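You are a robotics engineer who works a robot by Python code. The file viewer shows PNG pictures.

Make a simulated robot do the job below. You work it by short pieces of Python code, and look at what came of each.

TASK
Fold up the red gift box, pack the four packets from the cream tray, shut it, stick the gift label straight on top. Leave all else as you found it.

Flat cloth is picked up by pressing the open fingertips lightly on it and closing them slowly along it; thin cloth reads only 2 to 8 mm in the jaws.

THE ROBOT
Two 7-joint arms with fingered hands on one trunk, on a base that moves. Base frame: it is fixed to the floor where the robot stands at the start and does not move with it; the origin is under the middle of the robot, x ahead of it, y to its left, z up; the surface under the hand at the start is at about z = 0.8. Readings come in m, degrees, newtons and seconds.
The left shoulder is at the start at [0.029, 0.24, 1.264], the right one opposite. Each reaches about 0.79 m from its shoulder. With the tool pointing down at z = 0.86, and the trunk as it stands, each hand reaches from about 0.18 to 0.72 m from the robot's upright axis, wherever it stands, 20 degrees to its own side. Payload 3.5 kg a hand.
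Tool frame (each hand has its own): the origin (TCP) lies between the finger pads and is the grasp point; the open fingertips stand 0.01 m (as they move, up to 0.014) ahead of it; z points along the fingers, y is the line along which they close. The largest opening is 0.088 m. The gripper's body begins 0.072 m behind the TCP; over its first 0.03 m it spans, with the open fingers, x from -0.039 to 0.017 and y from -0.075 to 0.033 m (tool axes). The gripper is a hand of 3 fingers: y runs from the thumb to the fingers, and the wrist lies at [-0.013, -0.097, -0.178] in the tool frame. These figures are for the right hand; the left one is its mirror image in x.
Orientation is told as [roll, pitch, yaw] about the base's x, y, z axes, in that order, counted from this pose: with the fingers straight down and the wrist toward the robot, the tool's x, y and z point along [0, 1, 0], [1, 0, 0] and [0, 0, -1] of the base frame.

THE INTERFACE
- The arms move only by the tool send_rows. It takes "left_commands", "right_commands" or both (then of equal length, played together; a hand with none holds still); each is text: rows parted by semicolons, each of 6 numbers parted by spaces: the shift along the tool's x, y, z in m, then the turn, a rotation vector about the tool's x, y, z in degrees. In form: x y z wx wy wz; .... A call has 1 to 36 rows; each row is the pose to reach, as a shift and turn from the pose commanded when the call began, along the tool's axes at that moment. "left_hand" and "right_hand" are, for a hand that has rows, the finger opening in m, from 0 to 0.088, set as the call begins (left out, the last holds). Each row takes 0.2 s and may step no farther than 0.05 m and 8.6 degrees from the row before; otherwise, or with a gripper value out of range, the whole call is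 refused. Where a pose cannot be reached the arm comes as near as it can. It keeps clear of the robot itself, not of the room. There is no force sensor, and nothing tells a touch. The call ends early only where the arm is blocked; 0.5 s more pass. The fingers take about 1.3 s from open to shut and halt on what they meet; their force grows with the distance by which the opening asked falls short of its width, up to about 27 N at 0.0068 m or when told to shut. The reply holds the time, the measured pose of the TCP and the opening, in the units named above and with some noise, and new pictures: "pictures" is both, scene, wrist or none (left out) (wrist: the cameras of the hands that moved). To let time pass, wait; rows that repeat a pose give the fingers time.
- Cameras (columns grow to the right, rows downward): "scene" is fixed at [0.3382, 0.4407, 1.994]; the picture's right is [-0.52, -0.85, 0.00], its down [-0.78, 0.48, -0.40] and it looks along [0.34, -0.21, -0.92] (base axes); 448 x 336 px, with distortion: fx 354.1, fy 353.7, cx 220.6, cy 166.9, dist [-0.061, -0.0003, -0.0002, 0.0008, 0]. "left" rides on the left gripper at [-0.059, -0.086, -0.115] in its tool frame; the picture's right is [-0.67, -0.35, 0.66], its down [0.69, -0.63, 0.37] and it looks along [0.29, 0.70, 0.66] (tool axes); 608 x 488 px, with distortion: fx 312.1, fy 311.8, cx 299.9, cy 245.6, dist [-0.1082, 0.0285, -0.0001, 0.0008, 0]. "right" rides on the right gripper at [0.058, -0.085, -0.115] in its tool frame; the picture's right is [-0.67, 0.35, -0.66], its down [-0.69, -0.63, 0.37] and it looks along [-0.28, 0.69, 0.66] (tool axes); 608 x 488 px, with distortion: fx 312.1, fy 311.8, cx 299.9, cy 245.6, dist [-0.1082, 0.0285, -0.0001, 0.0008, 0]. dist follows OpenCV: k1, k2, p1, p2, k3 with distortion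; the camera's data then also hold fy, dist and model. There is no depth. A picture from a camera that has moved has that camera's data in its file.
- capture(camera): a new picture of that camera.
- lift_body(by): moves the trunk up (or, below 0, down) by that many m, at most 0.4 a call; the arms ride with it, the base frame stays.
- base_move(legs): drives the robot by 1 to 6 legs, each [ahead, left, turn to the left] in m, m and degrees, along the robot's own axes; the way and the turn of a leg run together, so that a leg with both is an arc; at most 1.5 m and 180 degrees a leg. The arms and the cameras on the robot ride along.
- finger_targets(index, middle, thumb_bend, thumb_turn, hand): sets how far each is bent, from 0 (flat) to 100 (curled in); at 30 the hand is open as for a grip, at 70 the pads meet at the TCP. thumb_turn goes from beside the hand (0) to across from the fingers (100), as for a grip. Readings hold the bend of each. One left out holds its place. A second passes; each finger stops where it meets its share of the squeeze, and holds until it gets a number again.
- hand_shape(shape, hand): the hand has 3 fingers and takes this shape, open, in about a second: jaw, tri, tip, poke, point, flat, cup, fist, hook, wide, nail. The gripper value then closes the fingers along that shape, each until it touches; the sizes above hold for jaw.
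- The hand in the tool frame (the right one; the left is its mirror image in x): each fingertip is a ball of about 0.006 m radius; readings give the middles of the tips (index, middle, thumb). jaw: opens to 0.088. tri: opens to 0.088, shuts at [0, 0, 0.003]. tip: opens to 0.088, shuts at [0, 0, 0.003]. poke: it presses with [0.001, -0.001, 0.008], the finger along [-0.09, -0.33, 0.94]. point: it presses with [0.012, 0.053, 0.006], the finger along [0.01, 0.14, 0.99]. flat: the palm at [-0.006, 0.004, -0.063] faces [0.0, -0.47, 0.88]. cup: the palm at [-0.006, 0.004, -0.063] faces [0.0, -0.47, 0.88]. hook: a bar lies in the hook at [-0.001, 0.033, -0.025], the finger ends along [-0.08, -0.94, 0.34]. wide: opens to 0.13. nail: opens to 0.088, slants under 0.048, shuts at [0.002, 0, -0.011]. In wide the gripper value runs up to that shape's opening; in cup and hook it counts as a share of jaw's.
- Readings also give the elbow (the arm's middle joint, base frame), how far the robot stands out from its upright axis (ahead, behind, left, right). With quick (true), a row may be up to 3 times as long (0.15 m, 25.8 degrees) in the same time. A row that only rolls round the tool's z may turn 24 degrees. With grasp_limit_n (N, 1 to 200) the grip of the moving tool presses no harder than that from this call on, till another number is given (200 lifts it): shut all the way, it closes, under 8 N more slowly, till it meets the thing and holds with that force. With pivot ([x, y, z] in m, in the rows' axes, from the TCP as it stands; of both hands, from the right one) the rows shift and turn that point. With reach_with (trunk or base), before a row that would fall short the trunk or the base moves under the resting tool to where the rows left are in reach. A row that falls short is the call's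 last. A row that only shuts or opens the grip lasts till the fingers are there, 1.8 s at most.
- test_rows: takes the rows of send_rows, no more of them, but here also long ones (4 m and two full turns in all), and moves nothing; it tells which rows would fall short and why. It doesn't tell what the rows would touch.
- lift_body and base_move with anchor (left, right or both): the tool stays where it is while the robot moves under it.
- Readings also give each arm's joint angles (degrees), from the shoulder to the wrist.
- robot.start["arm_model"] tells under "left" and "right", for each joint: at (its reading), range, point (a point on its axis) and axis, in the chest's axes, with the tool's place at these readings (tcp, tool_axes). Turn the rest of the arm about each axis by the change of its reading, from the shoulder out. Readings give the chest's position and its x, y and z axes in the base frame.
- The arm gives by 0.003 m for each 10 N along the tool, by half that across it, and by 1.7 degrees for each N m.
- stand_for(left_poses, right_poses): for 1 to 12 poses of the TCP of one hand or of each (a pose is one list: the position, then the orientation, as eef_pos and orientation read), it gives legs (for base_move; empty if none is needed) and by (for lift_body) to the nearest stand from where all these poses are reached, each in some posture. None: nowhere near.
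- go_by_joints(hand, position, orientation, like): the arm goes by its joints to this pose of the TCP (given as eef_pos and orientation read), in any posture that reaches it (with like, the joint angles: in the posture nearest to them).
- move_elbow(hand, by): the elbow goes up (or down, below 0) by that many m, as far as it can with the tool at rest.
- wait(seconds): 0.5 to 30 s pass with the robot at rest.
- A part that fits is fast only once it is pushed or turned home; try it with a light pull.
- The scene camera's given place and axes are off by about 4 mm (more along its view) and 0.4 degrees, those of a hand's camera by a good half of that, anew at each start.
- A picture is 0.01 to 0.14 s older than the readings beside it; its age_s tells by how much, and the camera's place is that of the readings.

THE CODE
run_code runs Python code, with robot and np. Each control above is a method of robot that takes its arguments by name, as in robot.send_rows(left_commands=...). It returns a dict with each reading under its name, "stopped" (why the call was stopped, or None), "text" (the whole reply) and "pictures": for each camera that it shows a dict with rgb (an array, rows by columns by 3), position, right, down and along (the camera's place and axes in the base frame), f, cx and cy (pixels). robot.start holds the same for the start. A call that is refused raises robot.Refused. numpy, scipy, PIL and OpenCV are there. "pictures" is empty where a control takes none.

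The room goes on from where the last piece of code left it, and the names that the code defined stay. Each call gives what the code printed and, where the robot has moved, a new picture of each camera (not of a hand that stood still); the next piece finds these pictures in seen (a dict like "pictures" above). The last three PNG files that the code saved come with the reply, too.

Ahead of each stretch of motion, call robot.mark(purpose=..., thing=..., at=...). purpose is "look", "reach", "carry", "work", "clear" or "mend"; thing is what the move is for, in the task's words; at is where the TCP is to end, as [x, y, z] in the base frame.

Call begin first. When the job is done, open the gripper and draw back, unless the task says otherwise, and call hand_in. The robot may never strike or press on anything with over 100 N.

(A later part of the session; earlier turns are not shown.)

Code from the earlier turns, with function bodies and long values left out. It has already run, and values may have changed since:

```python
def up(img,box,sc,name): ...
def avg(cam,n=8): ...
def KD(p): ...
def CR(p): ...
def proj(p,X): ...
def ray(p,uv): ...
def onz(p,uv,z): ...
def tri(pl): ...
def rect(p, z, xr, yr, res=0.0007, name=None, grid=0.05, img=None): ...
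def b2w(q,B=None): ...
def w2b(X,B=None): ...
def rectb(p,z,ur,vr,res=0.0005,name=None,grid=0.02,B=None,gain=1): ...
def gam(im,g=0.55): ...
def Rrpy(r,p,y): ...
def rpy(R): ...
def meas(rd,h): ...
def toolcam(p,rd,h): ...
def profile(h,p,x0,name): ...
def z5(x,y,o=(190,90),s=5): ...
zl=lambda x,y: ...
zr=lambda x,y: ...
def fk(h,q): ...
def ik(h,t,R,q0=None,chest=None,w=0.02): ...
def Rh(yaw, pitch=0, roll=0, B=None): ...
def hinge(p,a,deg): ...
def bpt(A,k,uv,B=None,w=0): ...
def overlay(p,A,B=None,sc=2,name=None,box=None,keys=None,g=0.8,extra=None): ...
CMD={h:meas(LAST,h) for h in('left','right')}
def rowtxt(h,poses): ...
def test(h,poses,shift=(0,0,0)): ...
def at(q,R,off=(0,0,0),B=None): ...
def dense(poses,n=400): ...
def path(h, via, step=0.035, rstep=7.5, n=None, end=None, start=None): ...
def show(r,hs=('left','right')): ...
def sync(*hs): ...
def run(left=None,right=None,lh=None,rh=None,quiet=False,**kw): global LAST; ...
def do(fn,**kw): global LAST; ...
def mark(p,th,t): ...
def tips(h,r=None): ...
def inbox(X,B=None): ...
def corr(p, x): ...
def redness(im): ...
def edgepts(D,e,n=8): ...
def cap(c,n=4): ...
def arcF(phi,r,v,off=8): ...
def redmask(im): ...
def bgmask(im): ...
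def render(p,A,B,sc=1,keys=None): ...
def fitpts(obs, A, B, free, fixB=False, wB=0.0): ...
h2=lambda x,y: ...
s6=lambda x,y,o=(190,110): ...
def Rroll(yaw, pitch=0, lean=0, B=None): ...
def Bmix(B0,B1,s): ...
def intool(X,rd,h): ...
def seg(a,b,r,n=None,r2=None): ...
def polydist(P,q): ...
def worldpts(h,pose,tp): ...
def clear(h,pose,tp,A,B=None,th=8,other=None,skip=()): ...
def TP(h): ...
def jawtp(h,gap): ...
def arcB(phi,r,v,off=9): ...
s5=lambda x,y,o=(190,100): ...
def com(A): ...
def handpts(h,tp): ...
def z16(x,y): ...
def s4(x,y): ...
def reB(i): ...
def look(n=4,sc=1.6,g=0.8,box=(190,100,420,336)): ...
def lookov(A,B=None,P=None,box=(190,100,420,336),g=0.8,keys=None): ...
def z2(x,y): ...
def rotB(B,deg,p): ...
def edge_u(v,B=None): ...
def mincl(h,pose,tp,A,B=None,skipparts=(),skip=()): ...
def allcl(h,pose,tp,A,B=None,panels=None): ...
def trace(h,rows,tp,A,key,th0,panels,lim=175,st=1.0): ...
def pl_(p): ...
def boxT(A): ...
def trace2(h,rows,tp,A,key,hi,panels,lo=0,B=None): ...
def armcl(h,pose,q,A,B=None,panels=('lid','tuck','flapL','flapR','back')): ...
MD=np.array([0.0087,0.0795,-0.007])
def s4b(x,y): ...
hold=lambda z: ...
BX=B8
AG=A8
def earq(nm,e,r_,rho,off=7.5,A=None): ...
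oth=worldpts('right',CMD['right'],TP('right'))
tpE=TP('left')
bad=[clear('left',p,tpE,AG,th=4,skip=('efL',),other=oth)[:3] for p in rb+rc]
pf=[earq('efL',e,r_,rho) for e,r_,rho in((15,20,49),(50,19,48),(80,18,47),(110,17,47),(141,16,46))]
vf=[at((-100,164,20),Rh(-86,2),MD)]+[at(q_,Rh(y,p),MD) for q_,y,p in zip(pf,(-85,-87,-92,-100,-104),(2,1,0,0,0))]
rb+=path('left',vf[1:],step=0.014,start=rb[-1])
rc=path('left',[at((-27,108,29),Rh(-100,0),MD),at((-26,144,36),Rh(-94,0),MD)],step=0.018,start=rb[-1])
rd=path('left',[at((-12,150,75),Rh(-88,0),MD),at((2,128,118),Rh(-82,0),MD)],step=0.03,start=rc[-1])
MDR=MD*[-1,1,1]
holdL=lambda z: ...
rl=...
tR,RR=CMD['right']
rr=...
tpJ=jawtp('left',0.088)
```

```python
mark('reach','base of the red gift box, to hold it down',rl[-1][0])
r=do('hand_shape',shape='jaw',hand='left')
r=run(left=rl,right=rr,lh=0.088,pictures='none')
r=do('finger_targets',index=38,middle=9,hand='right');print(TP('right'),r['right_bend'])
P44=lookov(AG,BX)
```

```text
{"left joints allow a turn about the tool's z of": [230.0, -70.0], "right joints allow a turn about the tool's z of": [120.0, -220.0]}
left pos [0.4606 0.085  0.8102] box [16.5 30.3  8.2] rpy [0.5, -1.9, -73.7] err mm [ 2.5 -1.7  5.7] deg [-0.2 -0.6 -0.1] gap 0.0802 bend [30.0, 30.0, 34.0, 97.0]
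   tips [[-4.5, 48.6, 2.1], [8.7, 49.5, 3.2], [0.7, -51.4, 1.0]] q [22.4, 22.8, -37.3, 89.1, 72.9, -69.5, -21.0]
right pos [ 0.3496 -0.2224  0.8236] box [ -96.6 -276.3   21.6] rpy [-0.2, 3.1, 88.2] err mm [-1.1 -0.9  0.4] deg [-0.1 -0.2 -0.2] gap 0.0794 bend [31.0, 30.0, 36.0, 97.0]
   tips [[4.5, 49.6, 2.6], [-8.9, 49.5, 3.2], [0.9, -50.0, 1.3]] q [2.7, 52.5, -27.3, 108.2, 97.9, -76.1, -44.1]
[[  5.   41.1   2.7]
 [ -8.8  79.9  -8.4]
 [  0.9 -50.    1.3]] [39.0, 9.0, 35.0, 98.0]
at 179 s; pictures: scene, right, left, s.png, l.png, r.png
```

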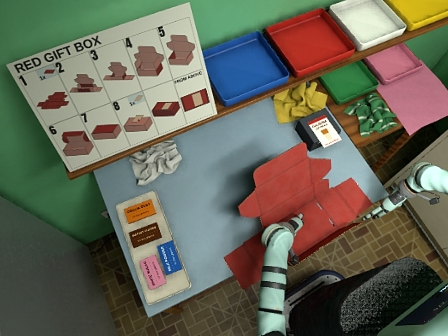

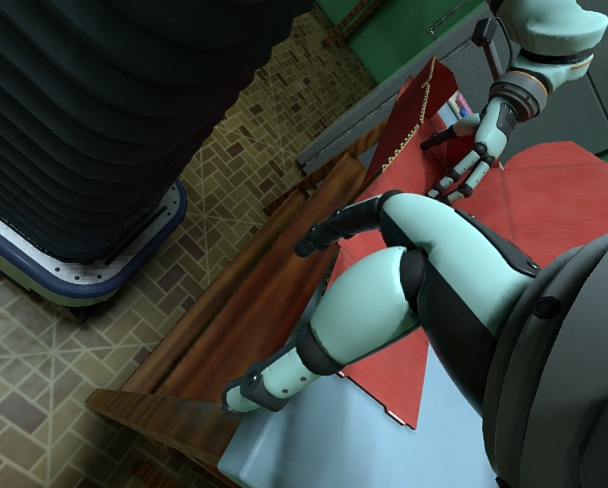

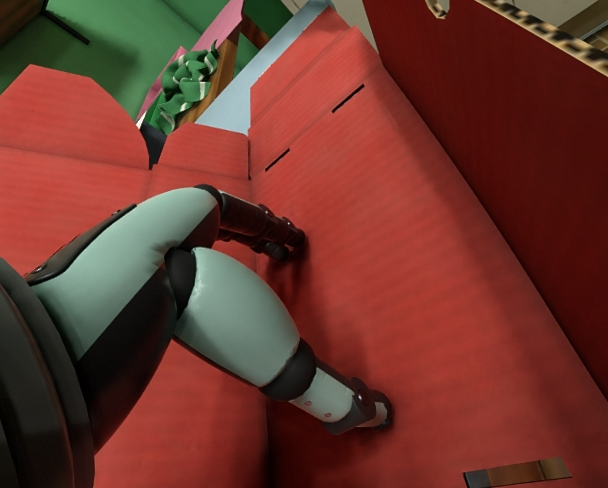

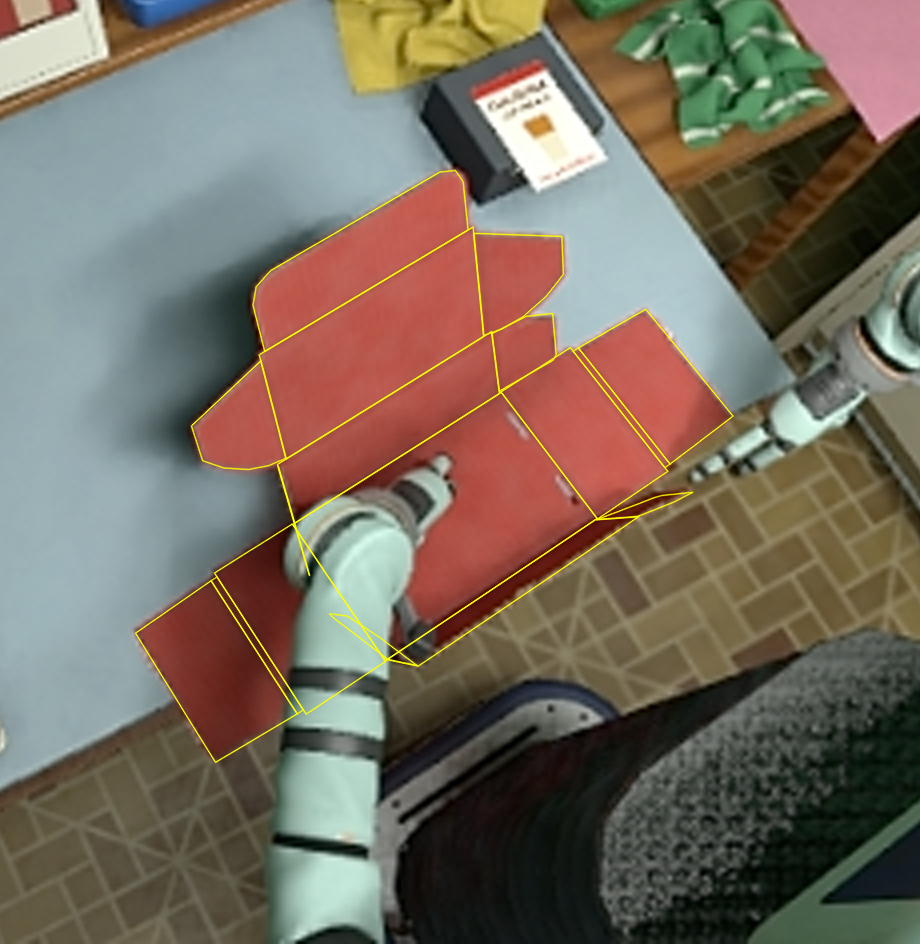

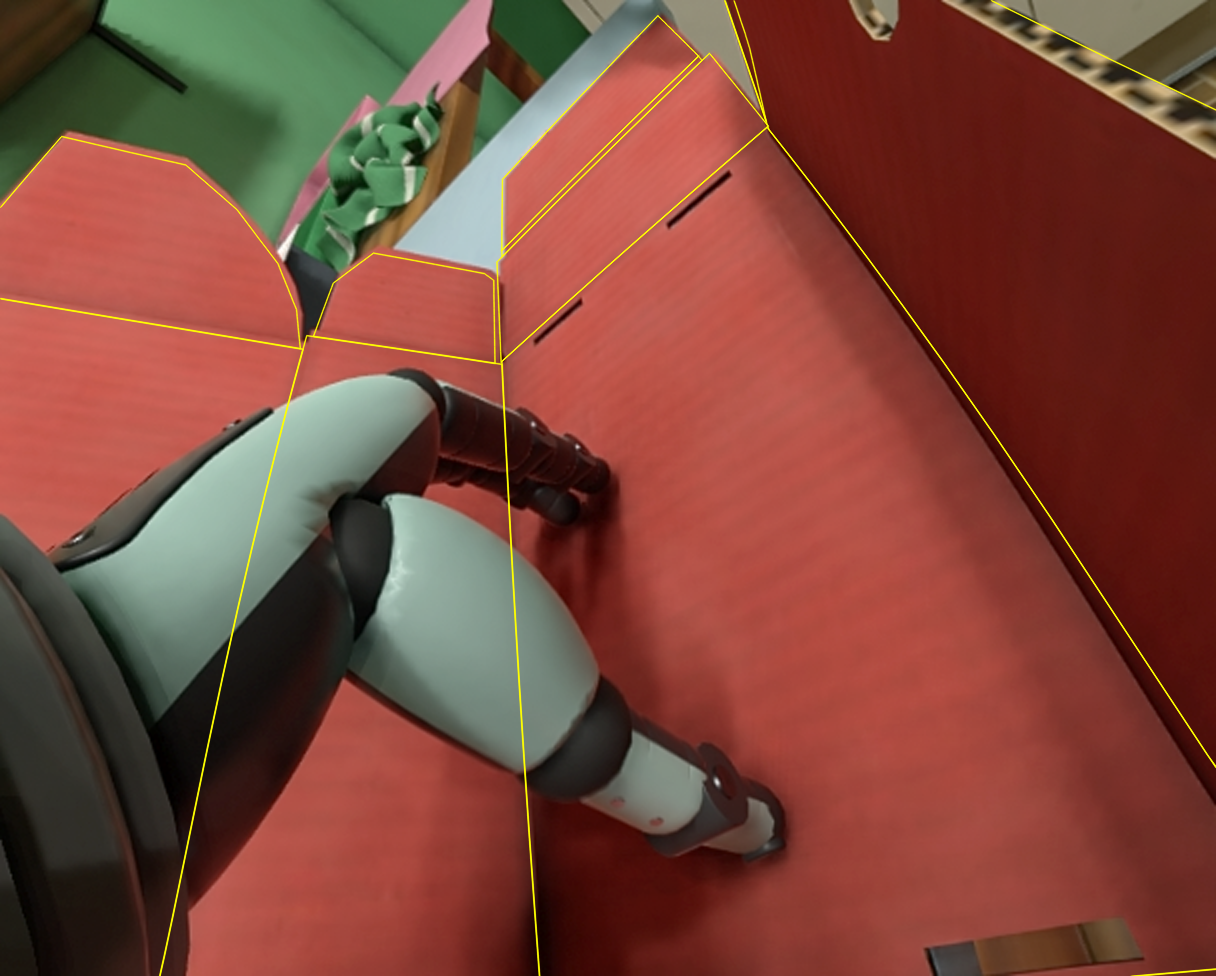

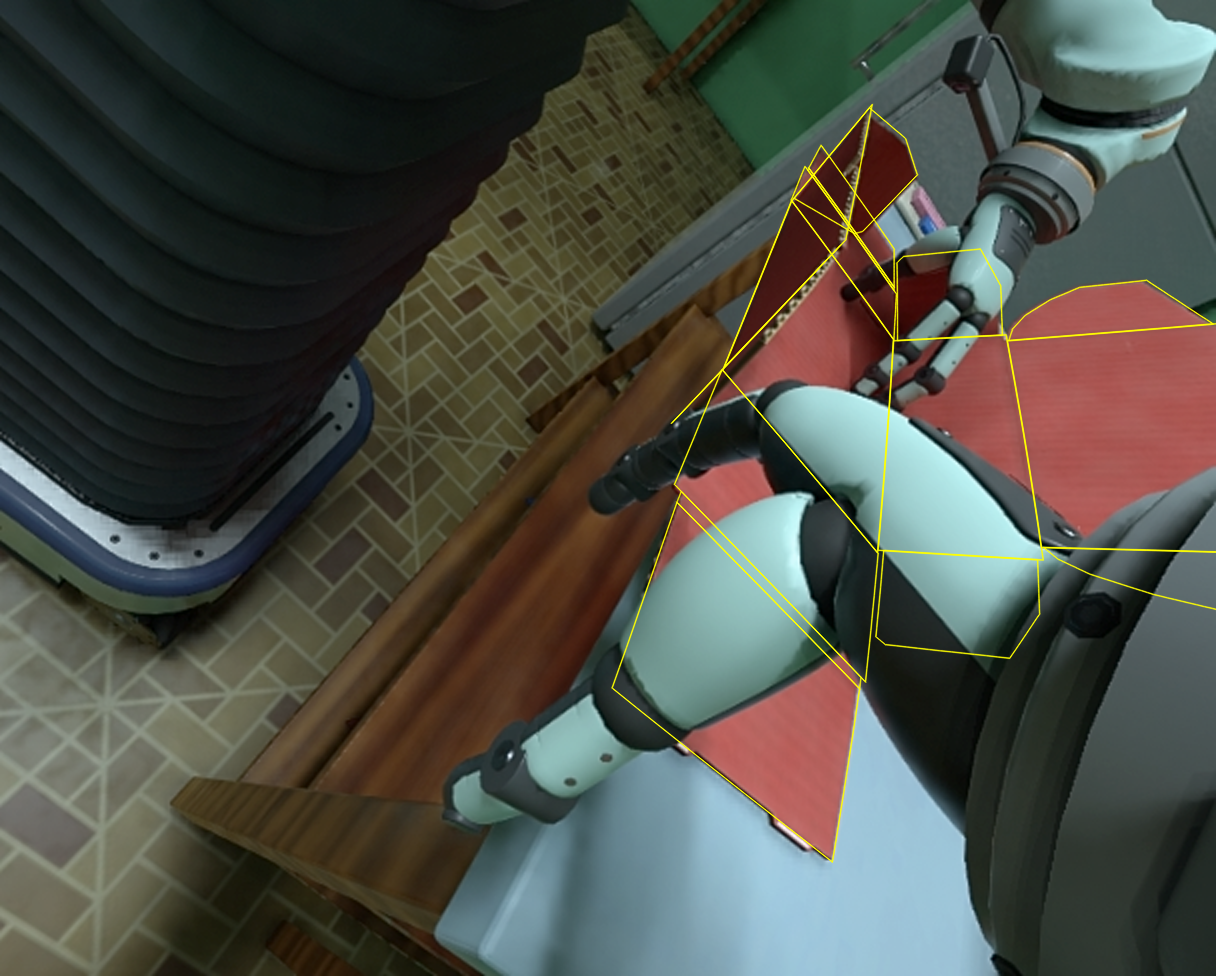

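```python
AG.update(front=77)
tpE=TP('right');MDR=tpE[1]/1000
pf=[earq('efR',e,r_,rho) for e,r_,rho in((15,20,49),(50,19,48),(80,18,47),(110,17,47),(141,16,46))]
vf=[at((-102,-190,22),Rh(87,3),MDR),at((-106,-164,20),Rh(86,3),MDR)]+[at(q_,Rh(y,p),MDR) for q_,y,p in zip(pf,(85,87,92,100,104),(3,2,2,1,1))]
f1=path('right',vf[:2],step=0.016);f2=path('right',vf[2:],step=0.014,start=f1[-1])
f3=path('right',[at((-27,-108,29),Rh(100,1),MDR),at((-24,-146,30),Rh(96,1),MDR)],step=0.018,start=f2[-1])
Ab=dict(AG,back=63)
pb=[earq('ebR',e,r_,rho,A=Ab) for e,r_,rho in((20,30,48),(50,26,48),(80,23,47),(110,20,47),(140,18,46))]
b0=path('right',[at((35,-188,30),Rh(92,1),MDR),at((104,-193,27),Rh(92,0),MDR)],step=0.034,end=0.02,start=f3[-1])
b1=path('right',[at((113,-164,25),Rh(94,-1),MDR)],step=0.016,start=b0[-1])
b2=path('right',[at(q_,Rh(y,p),MDR) for q_,y,p in zip(pb,(96,94,88,80,76),(-1,0,0,0,0))],step=0.014,start=b1[-1])
b3=path('right',[at((33,-108,38),Rh(80,0),MDR),at((24,-146,42),Rh(80,0),MDR)],step=0.018,start=b2[-1])
print(test('right',f1+f2+f3),test('right',(f3[-1:]+b0+b1+b2+b3)))
oth=worldpts('left',CMD['left'],TP('left'))
for nm,rows,sk,A_ in(('f1',f1,(),AG),('f2',f2+f3,('efR',),AG),('b0',b0+b1,(),dict(AG,efR=70)),('b2',b2+b3,('ebR',),dict(Ab,efR=70))):
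    print(nm,[(i,c[:2]) for i,p in enumerate(rows) for c in [clear('right',p,tpE,A_,th=5,skip=sk,other=oth)] if c])
```

```text
['every row is in reach'] ['every row is in reach']
f1 []
f2 []
b0 []
b2 []
at 182 s; pictures: scene
```

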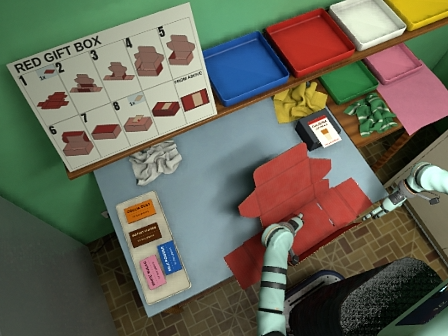

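```python
mark('work','right front ear of the red gift box',f2[-1][0])
r=run(right=f1+f2+f2[-1:]+f3+b0,pictures='none')
if not r['stopped']:
    mark('work','right back ear of the red gift box',b2[-1][0])
    r=run(right=b1+b2+b2[-1:]+b3,pictures='none')
AG.update(efR=68,ebR=69)
P45=lookov(AG,BX)
```

```text
{"right joints allow a turn about the tool's z of": [220.0, -40.0]}
right pos [ 0.5406 -0.2209  0.8232] box [  94.4 -276.2   21.2] rpy [-0.3, 0.1, 92.5] err mm [-3.6 -3.   2.6] deg [-0.1 -0.3  0.1] gap 0.0758 bend [39.0, 9.0, 34.0, 98.0]
   tips [[5.0, 41.1, 2.7], [-9.2, 78.9, -6.6], [0.9, -50.0, 1.3]] q [37.2, 35.5, -30.7, 56.4, 112.5, -90.3, -63.1]
{"right joints allow a turn about the tool's z of": [120.0, -210.0]}
right pos [ 0.4473 -0.1675  0.8373] box [   1.4 -222.1   35.3] rpy [-0.2, -0.3, 80.1] err mm [-0.   1.   1.7] deg [ 0.3 -0.2 -0.3] gap 0.0758 bend [39.0, 10.0, 35.0, 98.0]
   tips [[5.0, 41.1, 2.7], [-10.1, 78.1, -7.8], [0.9, -50.0, 1.3]] q [18.3, 42.8, -31.1, 95.5, 96.1, -75.2, -35.4]
at 192 s; pictures: scene, right, s.png, l.png, r.png
```

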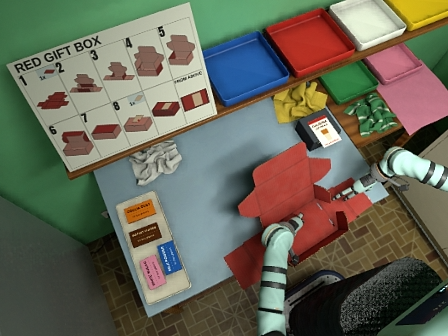

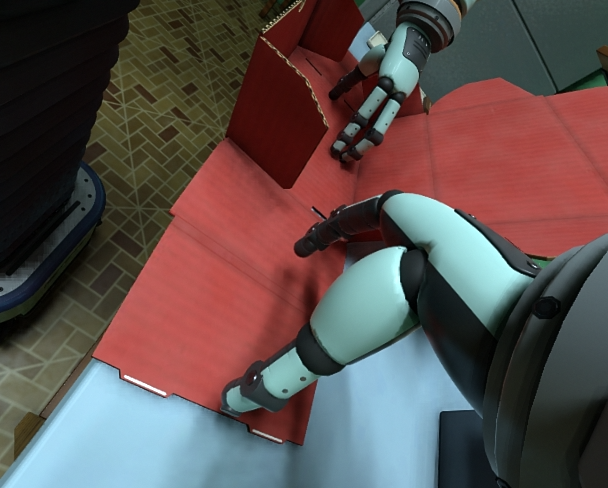

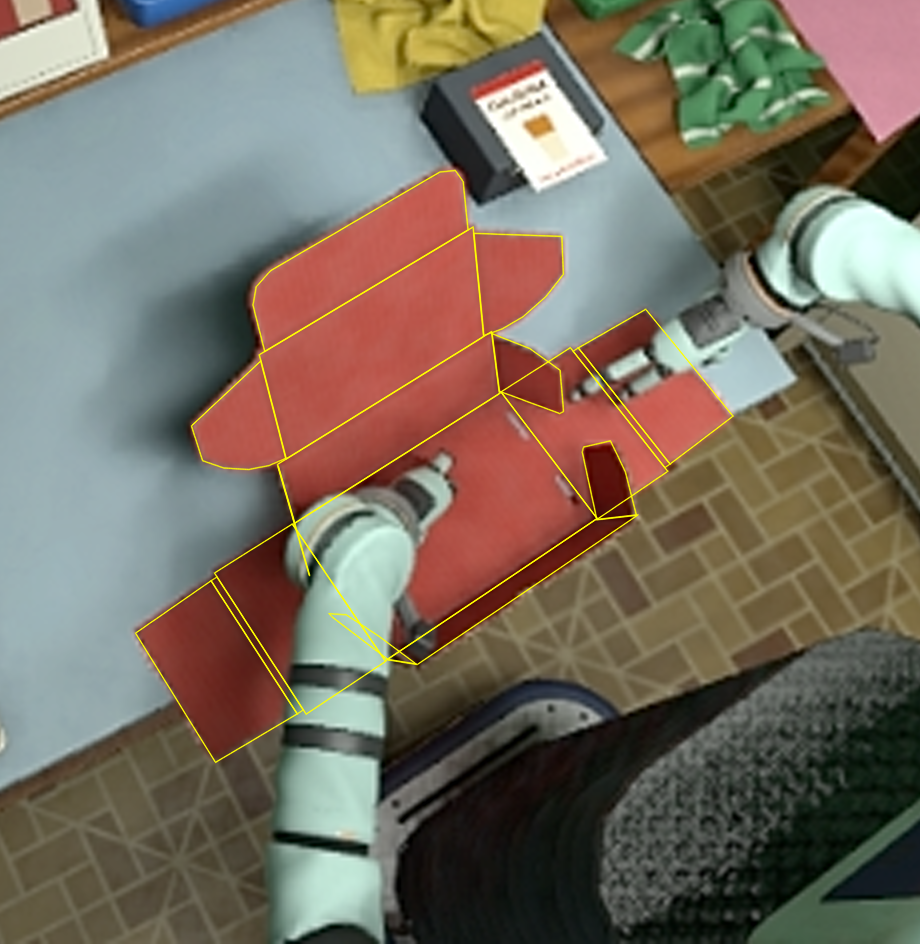

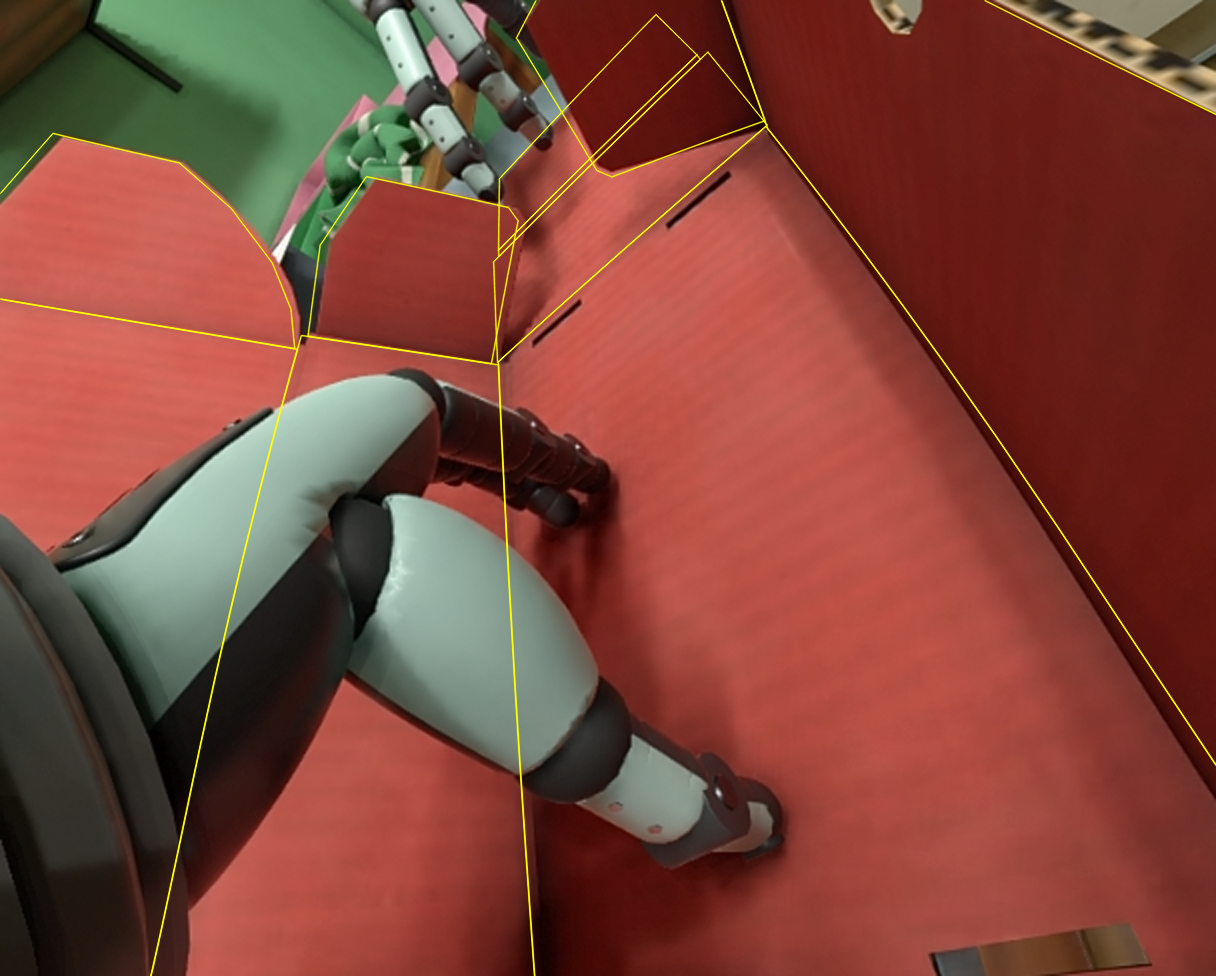

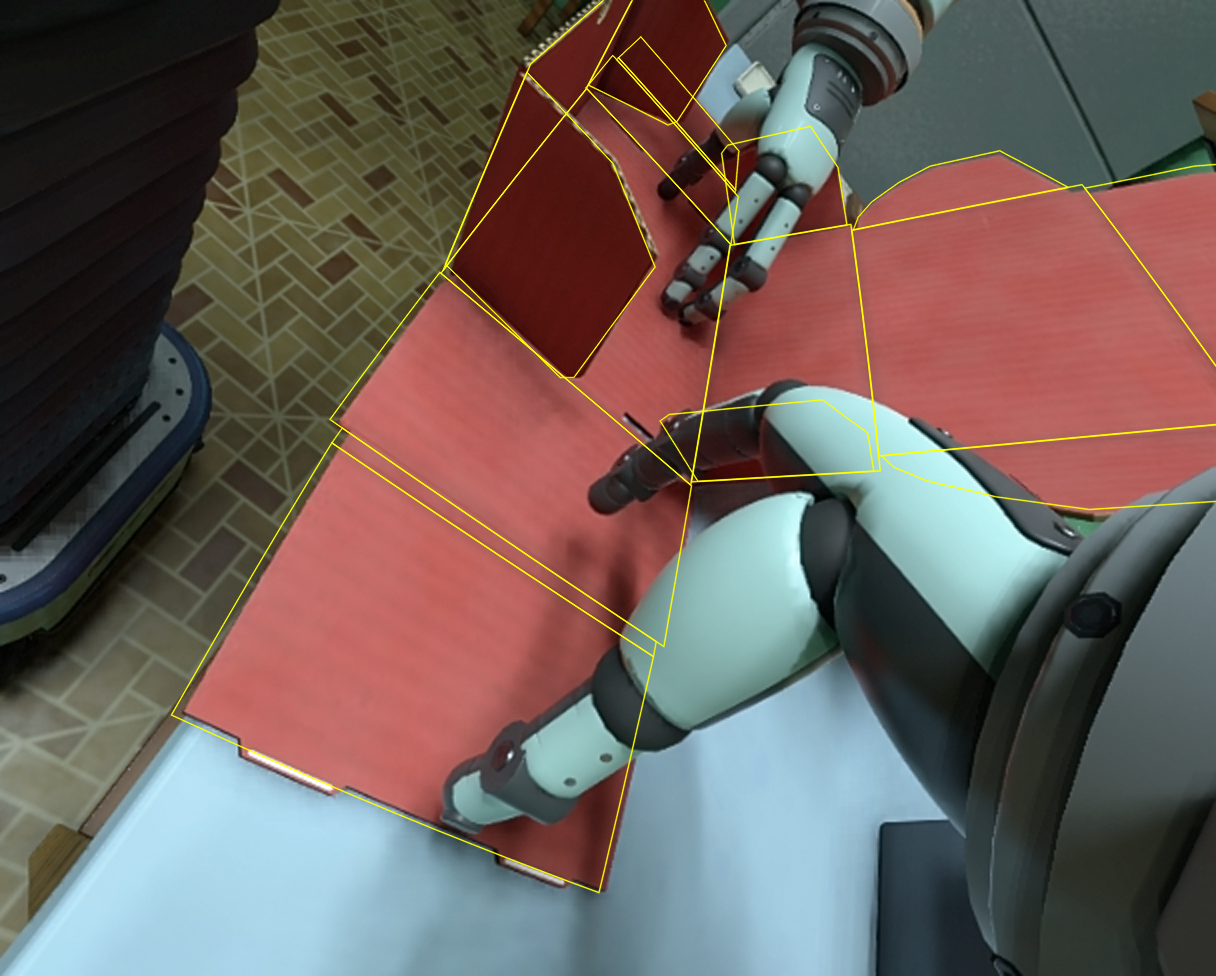

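```python
AG.update(back=62,lid=1.5,front=76)
def wallpose(th,e,r_,rho,yaw,lean,pitch=0):
    # pose given for the upright wall, then turned back about the back crease to wall angle th
    q=earq('ebR',e,r_,rho,0,dict(AG,back=th));return at(q,Rroll(yaw,pitch,lean+90-th))
for e,yaw,lean in((108,72,0),(108,72,-8),(108,72,-14),(112,68,-8),(104,76,-8)):
    p=wallpose(90,e,14,47,yaw,lean)
    c=allcl('right',p,jawtp('right',0.0025),dict(AG,back=90,ebR=e),panels=['back','lid','flapR','front','efR'])
    print(e,yaw,lean,inbox(p[0],BX).round(0),{k:c[k][:2] for k in c})
p=wallpose(90,108,14,47,72,-8);print(allcl('right',p,jawtp('right',0.0025),dict(AG,back=90,ebR=108),panels=['ebR']))
```

```text
108 72 0 [ 23. -96.  14.] {'index': (36.2, 'back'), 'middle': (17.8, 'back'), 'thumb': (26.4, 'efR'), 'palm': (11.4, 'flapR'), 'wrist': (-18.5, 'flapR'), 'cam': (48.7, 'flapR')}
108 72 -8 [ 23. -96.  14.] {'index': (39.9, 'back'), 'middle': (21.1, 'back'), 'thumb': (20.7, 'efR'), 'palm': (23.6, 'flapR'), 'wrist': (-6.0, 'flapR'), 'cam': (44.7, 'efR')}
108 72 -14 [ 23. -96.  14.] {'index': (39.9, 'back'), 'middle': (23.8, 'back'), 'thumb': (15.1, 'efR'), 'palm': (25.7, 'efR'), 'wrist': (5.3, 'flapR'), 'cam': (41.6, 'efR')}
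112 68 -8 [ 24. -93.  14.] {'index': (37.1, 'back'), 'middle': (18.1, 'back'), 'thumb': (22.9, 'efR'), 'palm': (22.7, 'lid'), 'wrist': (-2.7, 'flapR'), 'cam': (40.2, 'efR')}
104 76 -8 [ 22. -99.  14.] {'index': (41.7, 'back'), 'middle': (24.0, 'back'), 'thumb': (19.1, 'efR'), 'palm': (21.3, 'flapR'), 'wrist': (-5.3, 'flapR'), 'cam': (49.6, 'efR')}
{'index': (0.9, 'ebR', (78, -162, 7)), 'middle': (0.8, 'ebR', (80, -148, 7)), 'thumb': (-0.8, 'ebR', (79, -157, -8)), 'palm': (8.6, 'ebR', (156, -155, 10)), 'wrist': (59.2, 'ebR', (192, -133, -45)), 'cam': (93.6, 'ebR', (202, -199, -67))}
at 192 s; pictures: none, as the robot has not moved
```

```python
TH=62
w=lambda e,r_,yaw=70,lean=-10,rho=47:wallpose(TH,e,r_,rho,yaw,lean)
va=[at((8,-196,72),Rroll(78,0,4)),at((36,-160,112),Rroll(76,0,10)),w(70,98,75,-14),w(72,70,74,-13),w(84,44,72,-12),w(102,24,70,-10),w(111,15,69,-9)]
ra=path('right',va[:3],step=0.03,end=0.02);rb=path('right',va[3:],step=0.015,start=ra[-1],end=0.008)
print(len(ra),len(rb),test('right',ra+rb))
tpR=jawtp('right',0.036)
for i,p in enumerate(ra+rb):
    c=clear('right',p,tpR if i>1 else TP('right'),AG,th=8,other=oth);print(i,inbox(p[0],BX).round(0),c[:4])
```

```text
6 7 ['every row is in reach']
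0 [   4. -208.   56.] [(-2, 'middle', 'ebR', (105, -178, 2))]
1 [  10. -192.   78.] []
2 [  20. -177.   99.] []
3 [  36. -160.  112.] []
4 [  57. -141.  111.] []
5 [  74. -127.  107.] []
6 [  68. -126.   95.] []
7 [  61. -125.   83.] []
8 [  54. -121.   72.] [(5, 'thumb', 'ebR', (121, -172, -14)), (5, 'wrist', 'flapR', (242, -177, 9))]
9 [  47. -115.   61.] [(-1, 'thumb', 'ebR', (108, -171, -8)), (1, 'wrist', 'flapR', (242, -177, 5))]
10 [  42. -108.   51.] [(-9, 'thumb', 'ebR', (111, -173, -1)), (1, 'wrist', 'flapR', (222, -178, 2))]
11 [ 38. -99.  41.] [(-4, 'thumb', 'ebR', (124, -174, 7)), (-2, 'wrist', 'flapR', (212, -170, 4))]
12 [ 36. -94.  34.] [(-2, 'wrist', 'flapR', (204, -165, 4)), (1, 'thumb', 'ebR', (117, -170, 12))]
at 194 s; pictures: scene
```

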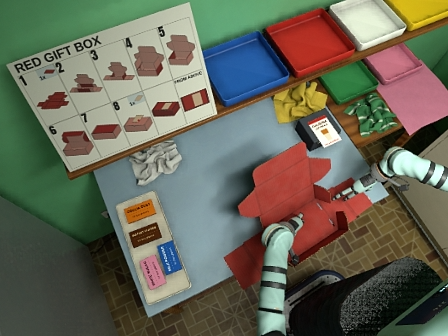

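```python
va=[at((4,-216,62),Rroll(80,0,3)),at((18,-190,100),Rroll(80,0,7)),at((48,-150,116),Rroll(81,0,11)),w(70,98,82,-15,42),w(72,70,82,-14,42),w(84,46,79,-13,42),w(101,26,74,-11,44),w(111,15,69,-9,45)]
ra=path('right',va[:4],step=0.032,end=0.02);rb=path('right',va[4:],step=0.015,start=ra[-1],end=0.008)
for i,p in enumerate(ra+rb):
    c=clear('right',p,tpR if i>1 else TP('right'),AG,th=3,other=oth)
    if c: print(i,inbox(p[0],BX).round(0),c[:4])
mark('reach','right back ear of the red gift box',rb[-1][0])
r=run(right=ra+rb,rh=0.036,pictures='none')
P46=lookov(dict(AG,ebR=92),BX,keys=['base','back','ebR','flapR','efR','front'])
```

```text
7 [  65. -124.   81.] [(1, 'wrist', 'flapR', (252, -176, -3))]
8 [  58. -120.   70.] [(-5, 'wrist', 'flapR', (239, -174, 0))]
9 [  52. -114.   59.] [(-6, 'wrist', 'flapR', (244, -168, 0)), (0, 'thumb', 'ebR', (129, -170, -11))]
10 [  45. -107.   49.] [(-8, 'thumb', 'ebR', (124, -170, -3)), (-6, 'wrist', 'flapR', (224, -172, -2))]
11 [  40. -100.   40.] [(-6, 'thumb', 'ebR', (125, -171, 5)), (-5, 'wrist', 'flapR', (212, -167, 1))]
12 [ 37. -94.  33.] [(-4, 'wrist', 'flapR', (204, -164, 2)), (0, 'thumb', 'ebR', (117, -169, 11))]
{"right joints allow a turn about the tool's z of": [140.0, -50.0]}
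right pos [ 0.4809 -0.041   0.8367] box [ 35.9 -95.8  34.7] rpy [17.6, 6.8, 70.3] err mm [-1.5 -1.5  1.7] deg [-0.2 -0.2 -0.1] gap 0.0365 bend [54.0, 54.0, 53.0, 100.0]
   tips [[4.9, 24.2, 2.4], [-10.4, 24.0, 2.8], [0.3, -24.9, 2.8]] q [38.4, 26.7, -44.7, 75.6, 96.8, -80.1, -7.4]
at 198 s; pictures: scene, right, s.png, l.png, r.png
```

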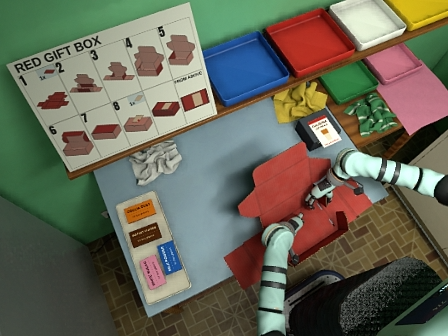

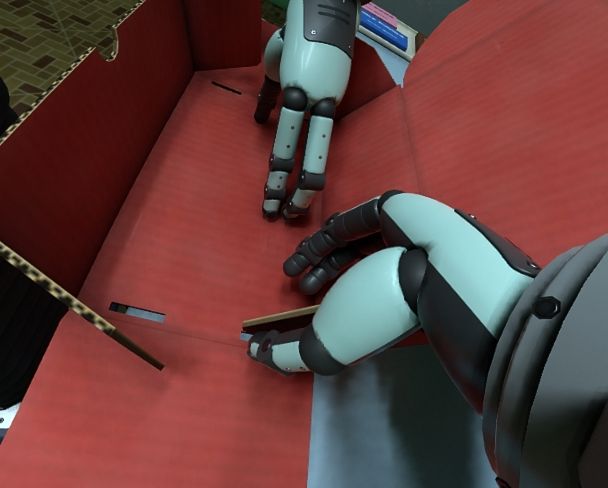

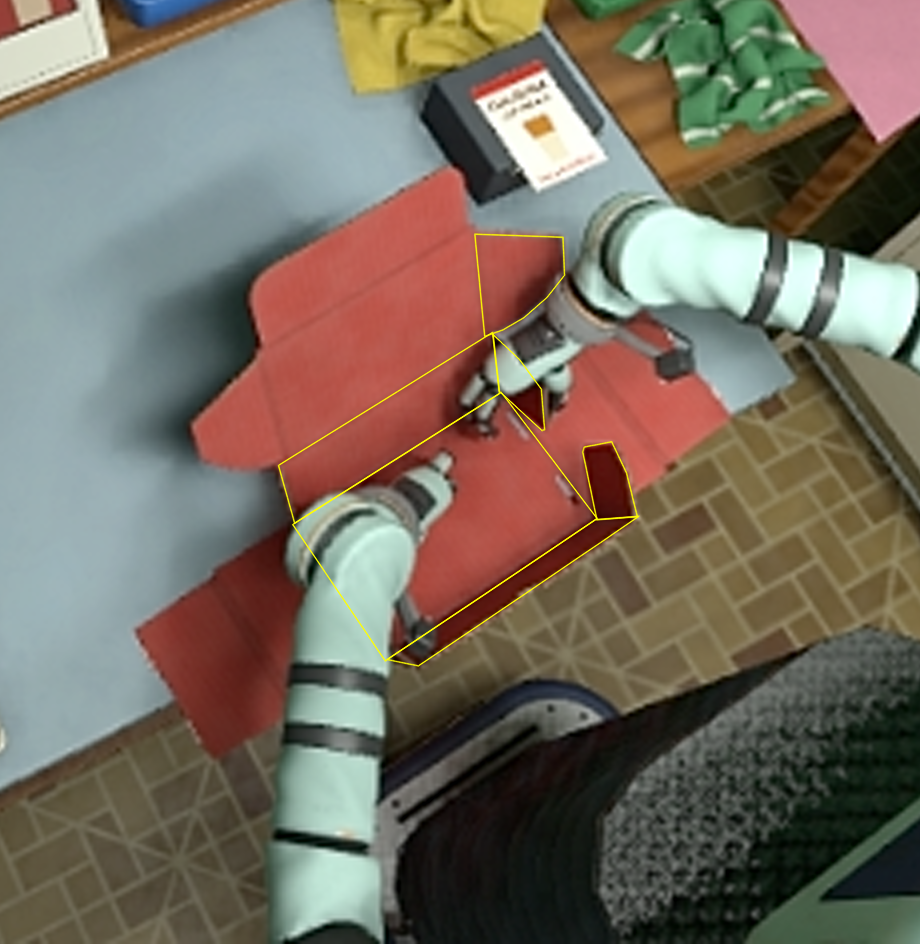

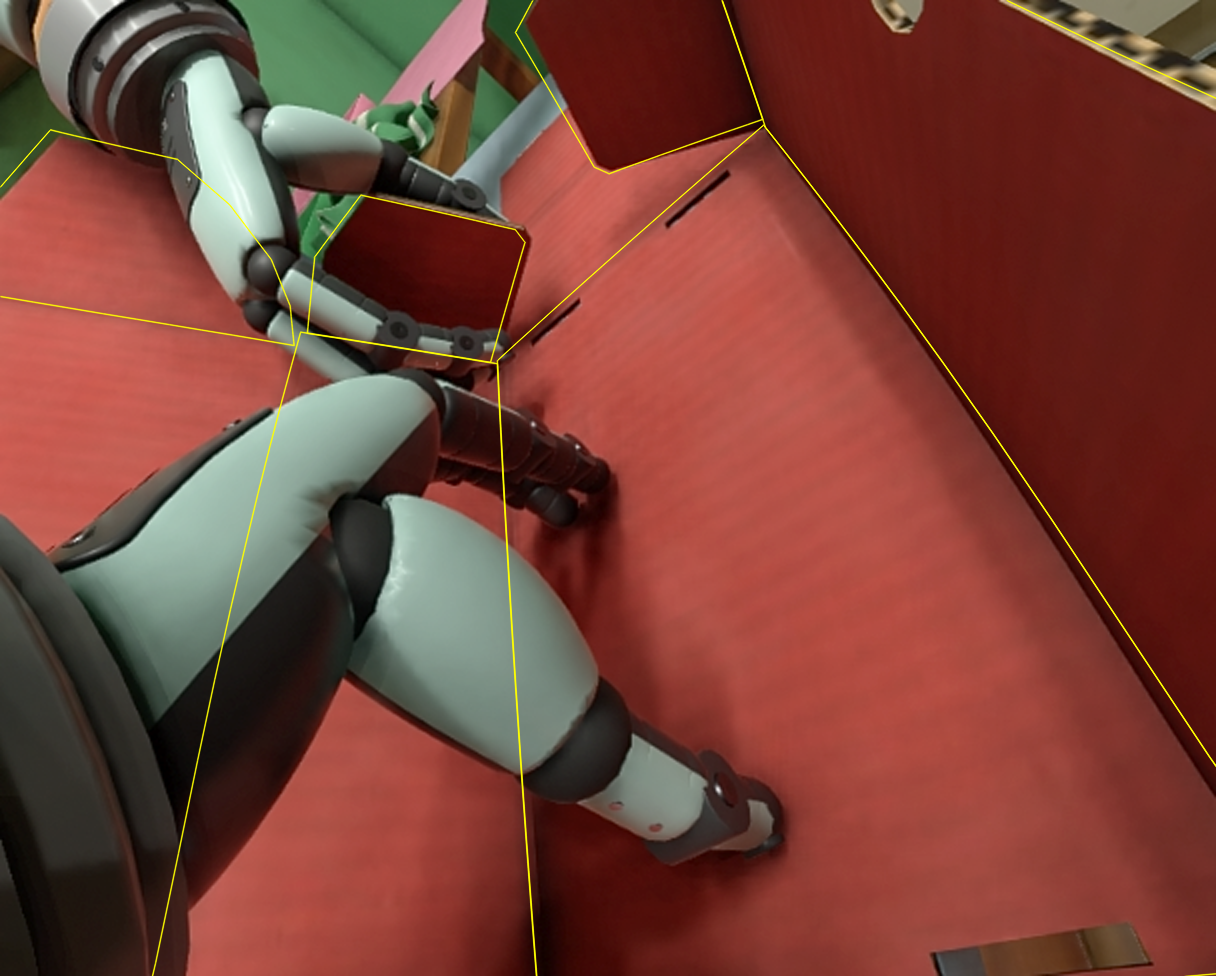

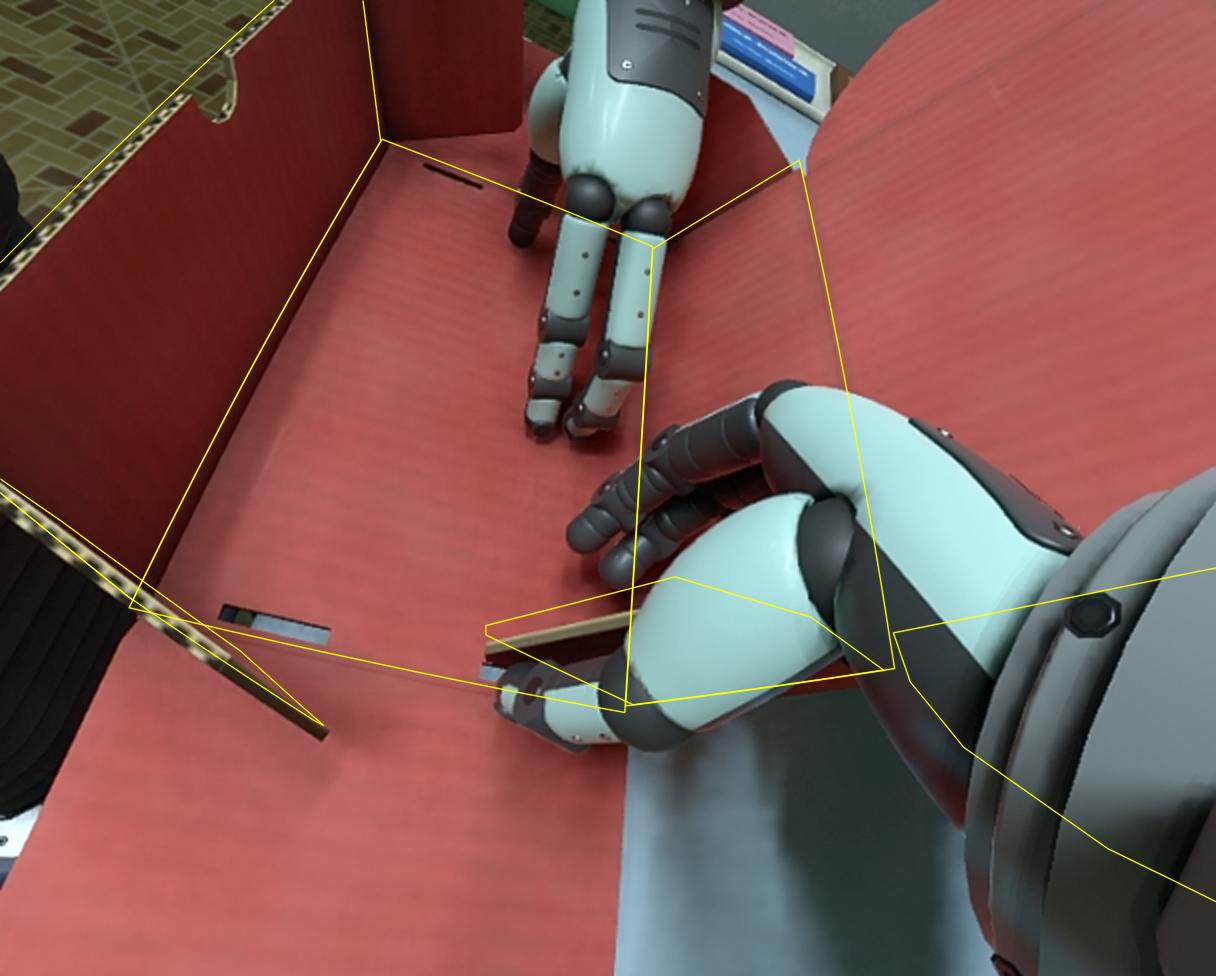

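```python
r=run(right=[CMD['right']],rh=0.0,pictures='none')
tp=TP('right');print(tp)
if abs((tp[0,1]+tp[2,1])/2)<4 and r['right_finger_gap']<0.006:
    rows=[wallpose(th,111,15,45,69,-9+ (th-62)/28*2) for th in(67,73,79,85,89)]
    pe=wallpose(91,111,15,45,69,-7);qe=inbox(pe[0],BX);print(qe)
    rows+=[at((qe[0],qe[1],z),pe[1]) for z in(10.5,7)]
    mark('work','back wall of the red gift box, held upright by its ear',rows[-1][0])
    r=run(right=rows,pictures='none')
    print([inbox(x,BX) for x in tips('right')])
P47=lookov(dict(AG,ebR=111,back=91),BX,keys=['base','back','lid','ebR','flapR','efR','front','ebL','efL'])
```

```text
{"right joints allow a turn about the tool's z of": [140.0, -50.0]}
right pos [ 0.4811 -0.0409  0.8369] box [ 36.1 -95.8  34.9] rpy [17.5, 6.7, 70.4] err mm [-1.3 -1.4  1.9] deg [-0.1 -0.3 -0. ] gap 0.0028 bend [72.0, 72.0, 62.0, 100.0]
   tips [[4.5, -1.4, 0.8], [-7.2, 0.9, 1.6], [0.0, -11.0, 1.9]] q [38.4, 26.7, -44.7, 75.7, 96.9, -80.1, -7.6]
[[  4.5  -1.4   0.8]
 [ -7.2   0.9   1.6]
 [  0.  -11.    1.9]]
at 203 s; pictures: scene, right, s.png, l.png, r.png
```

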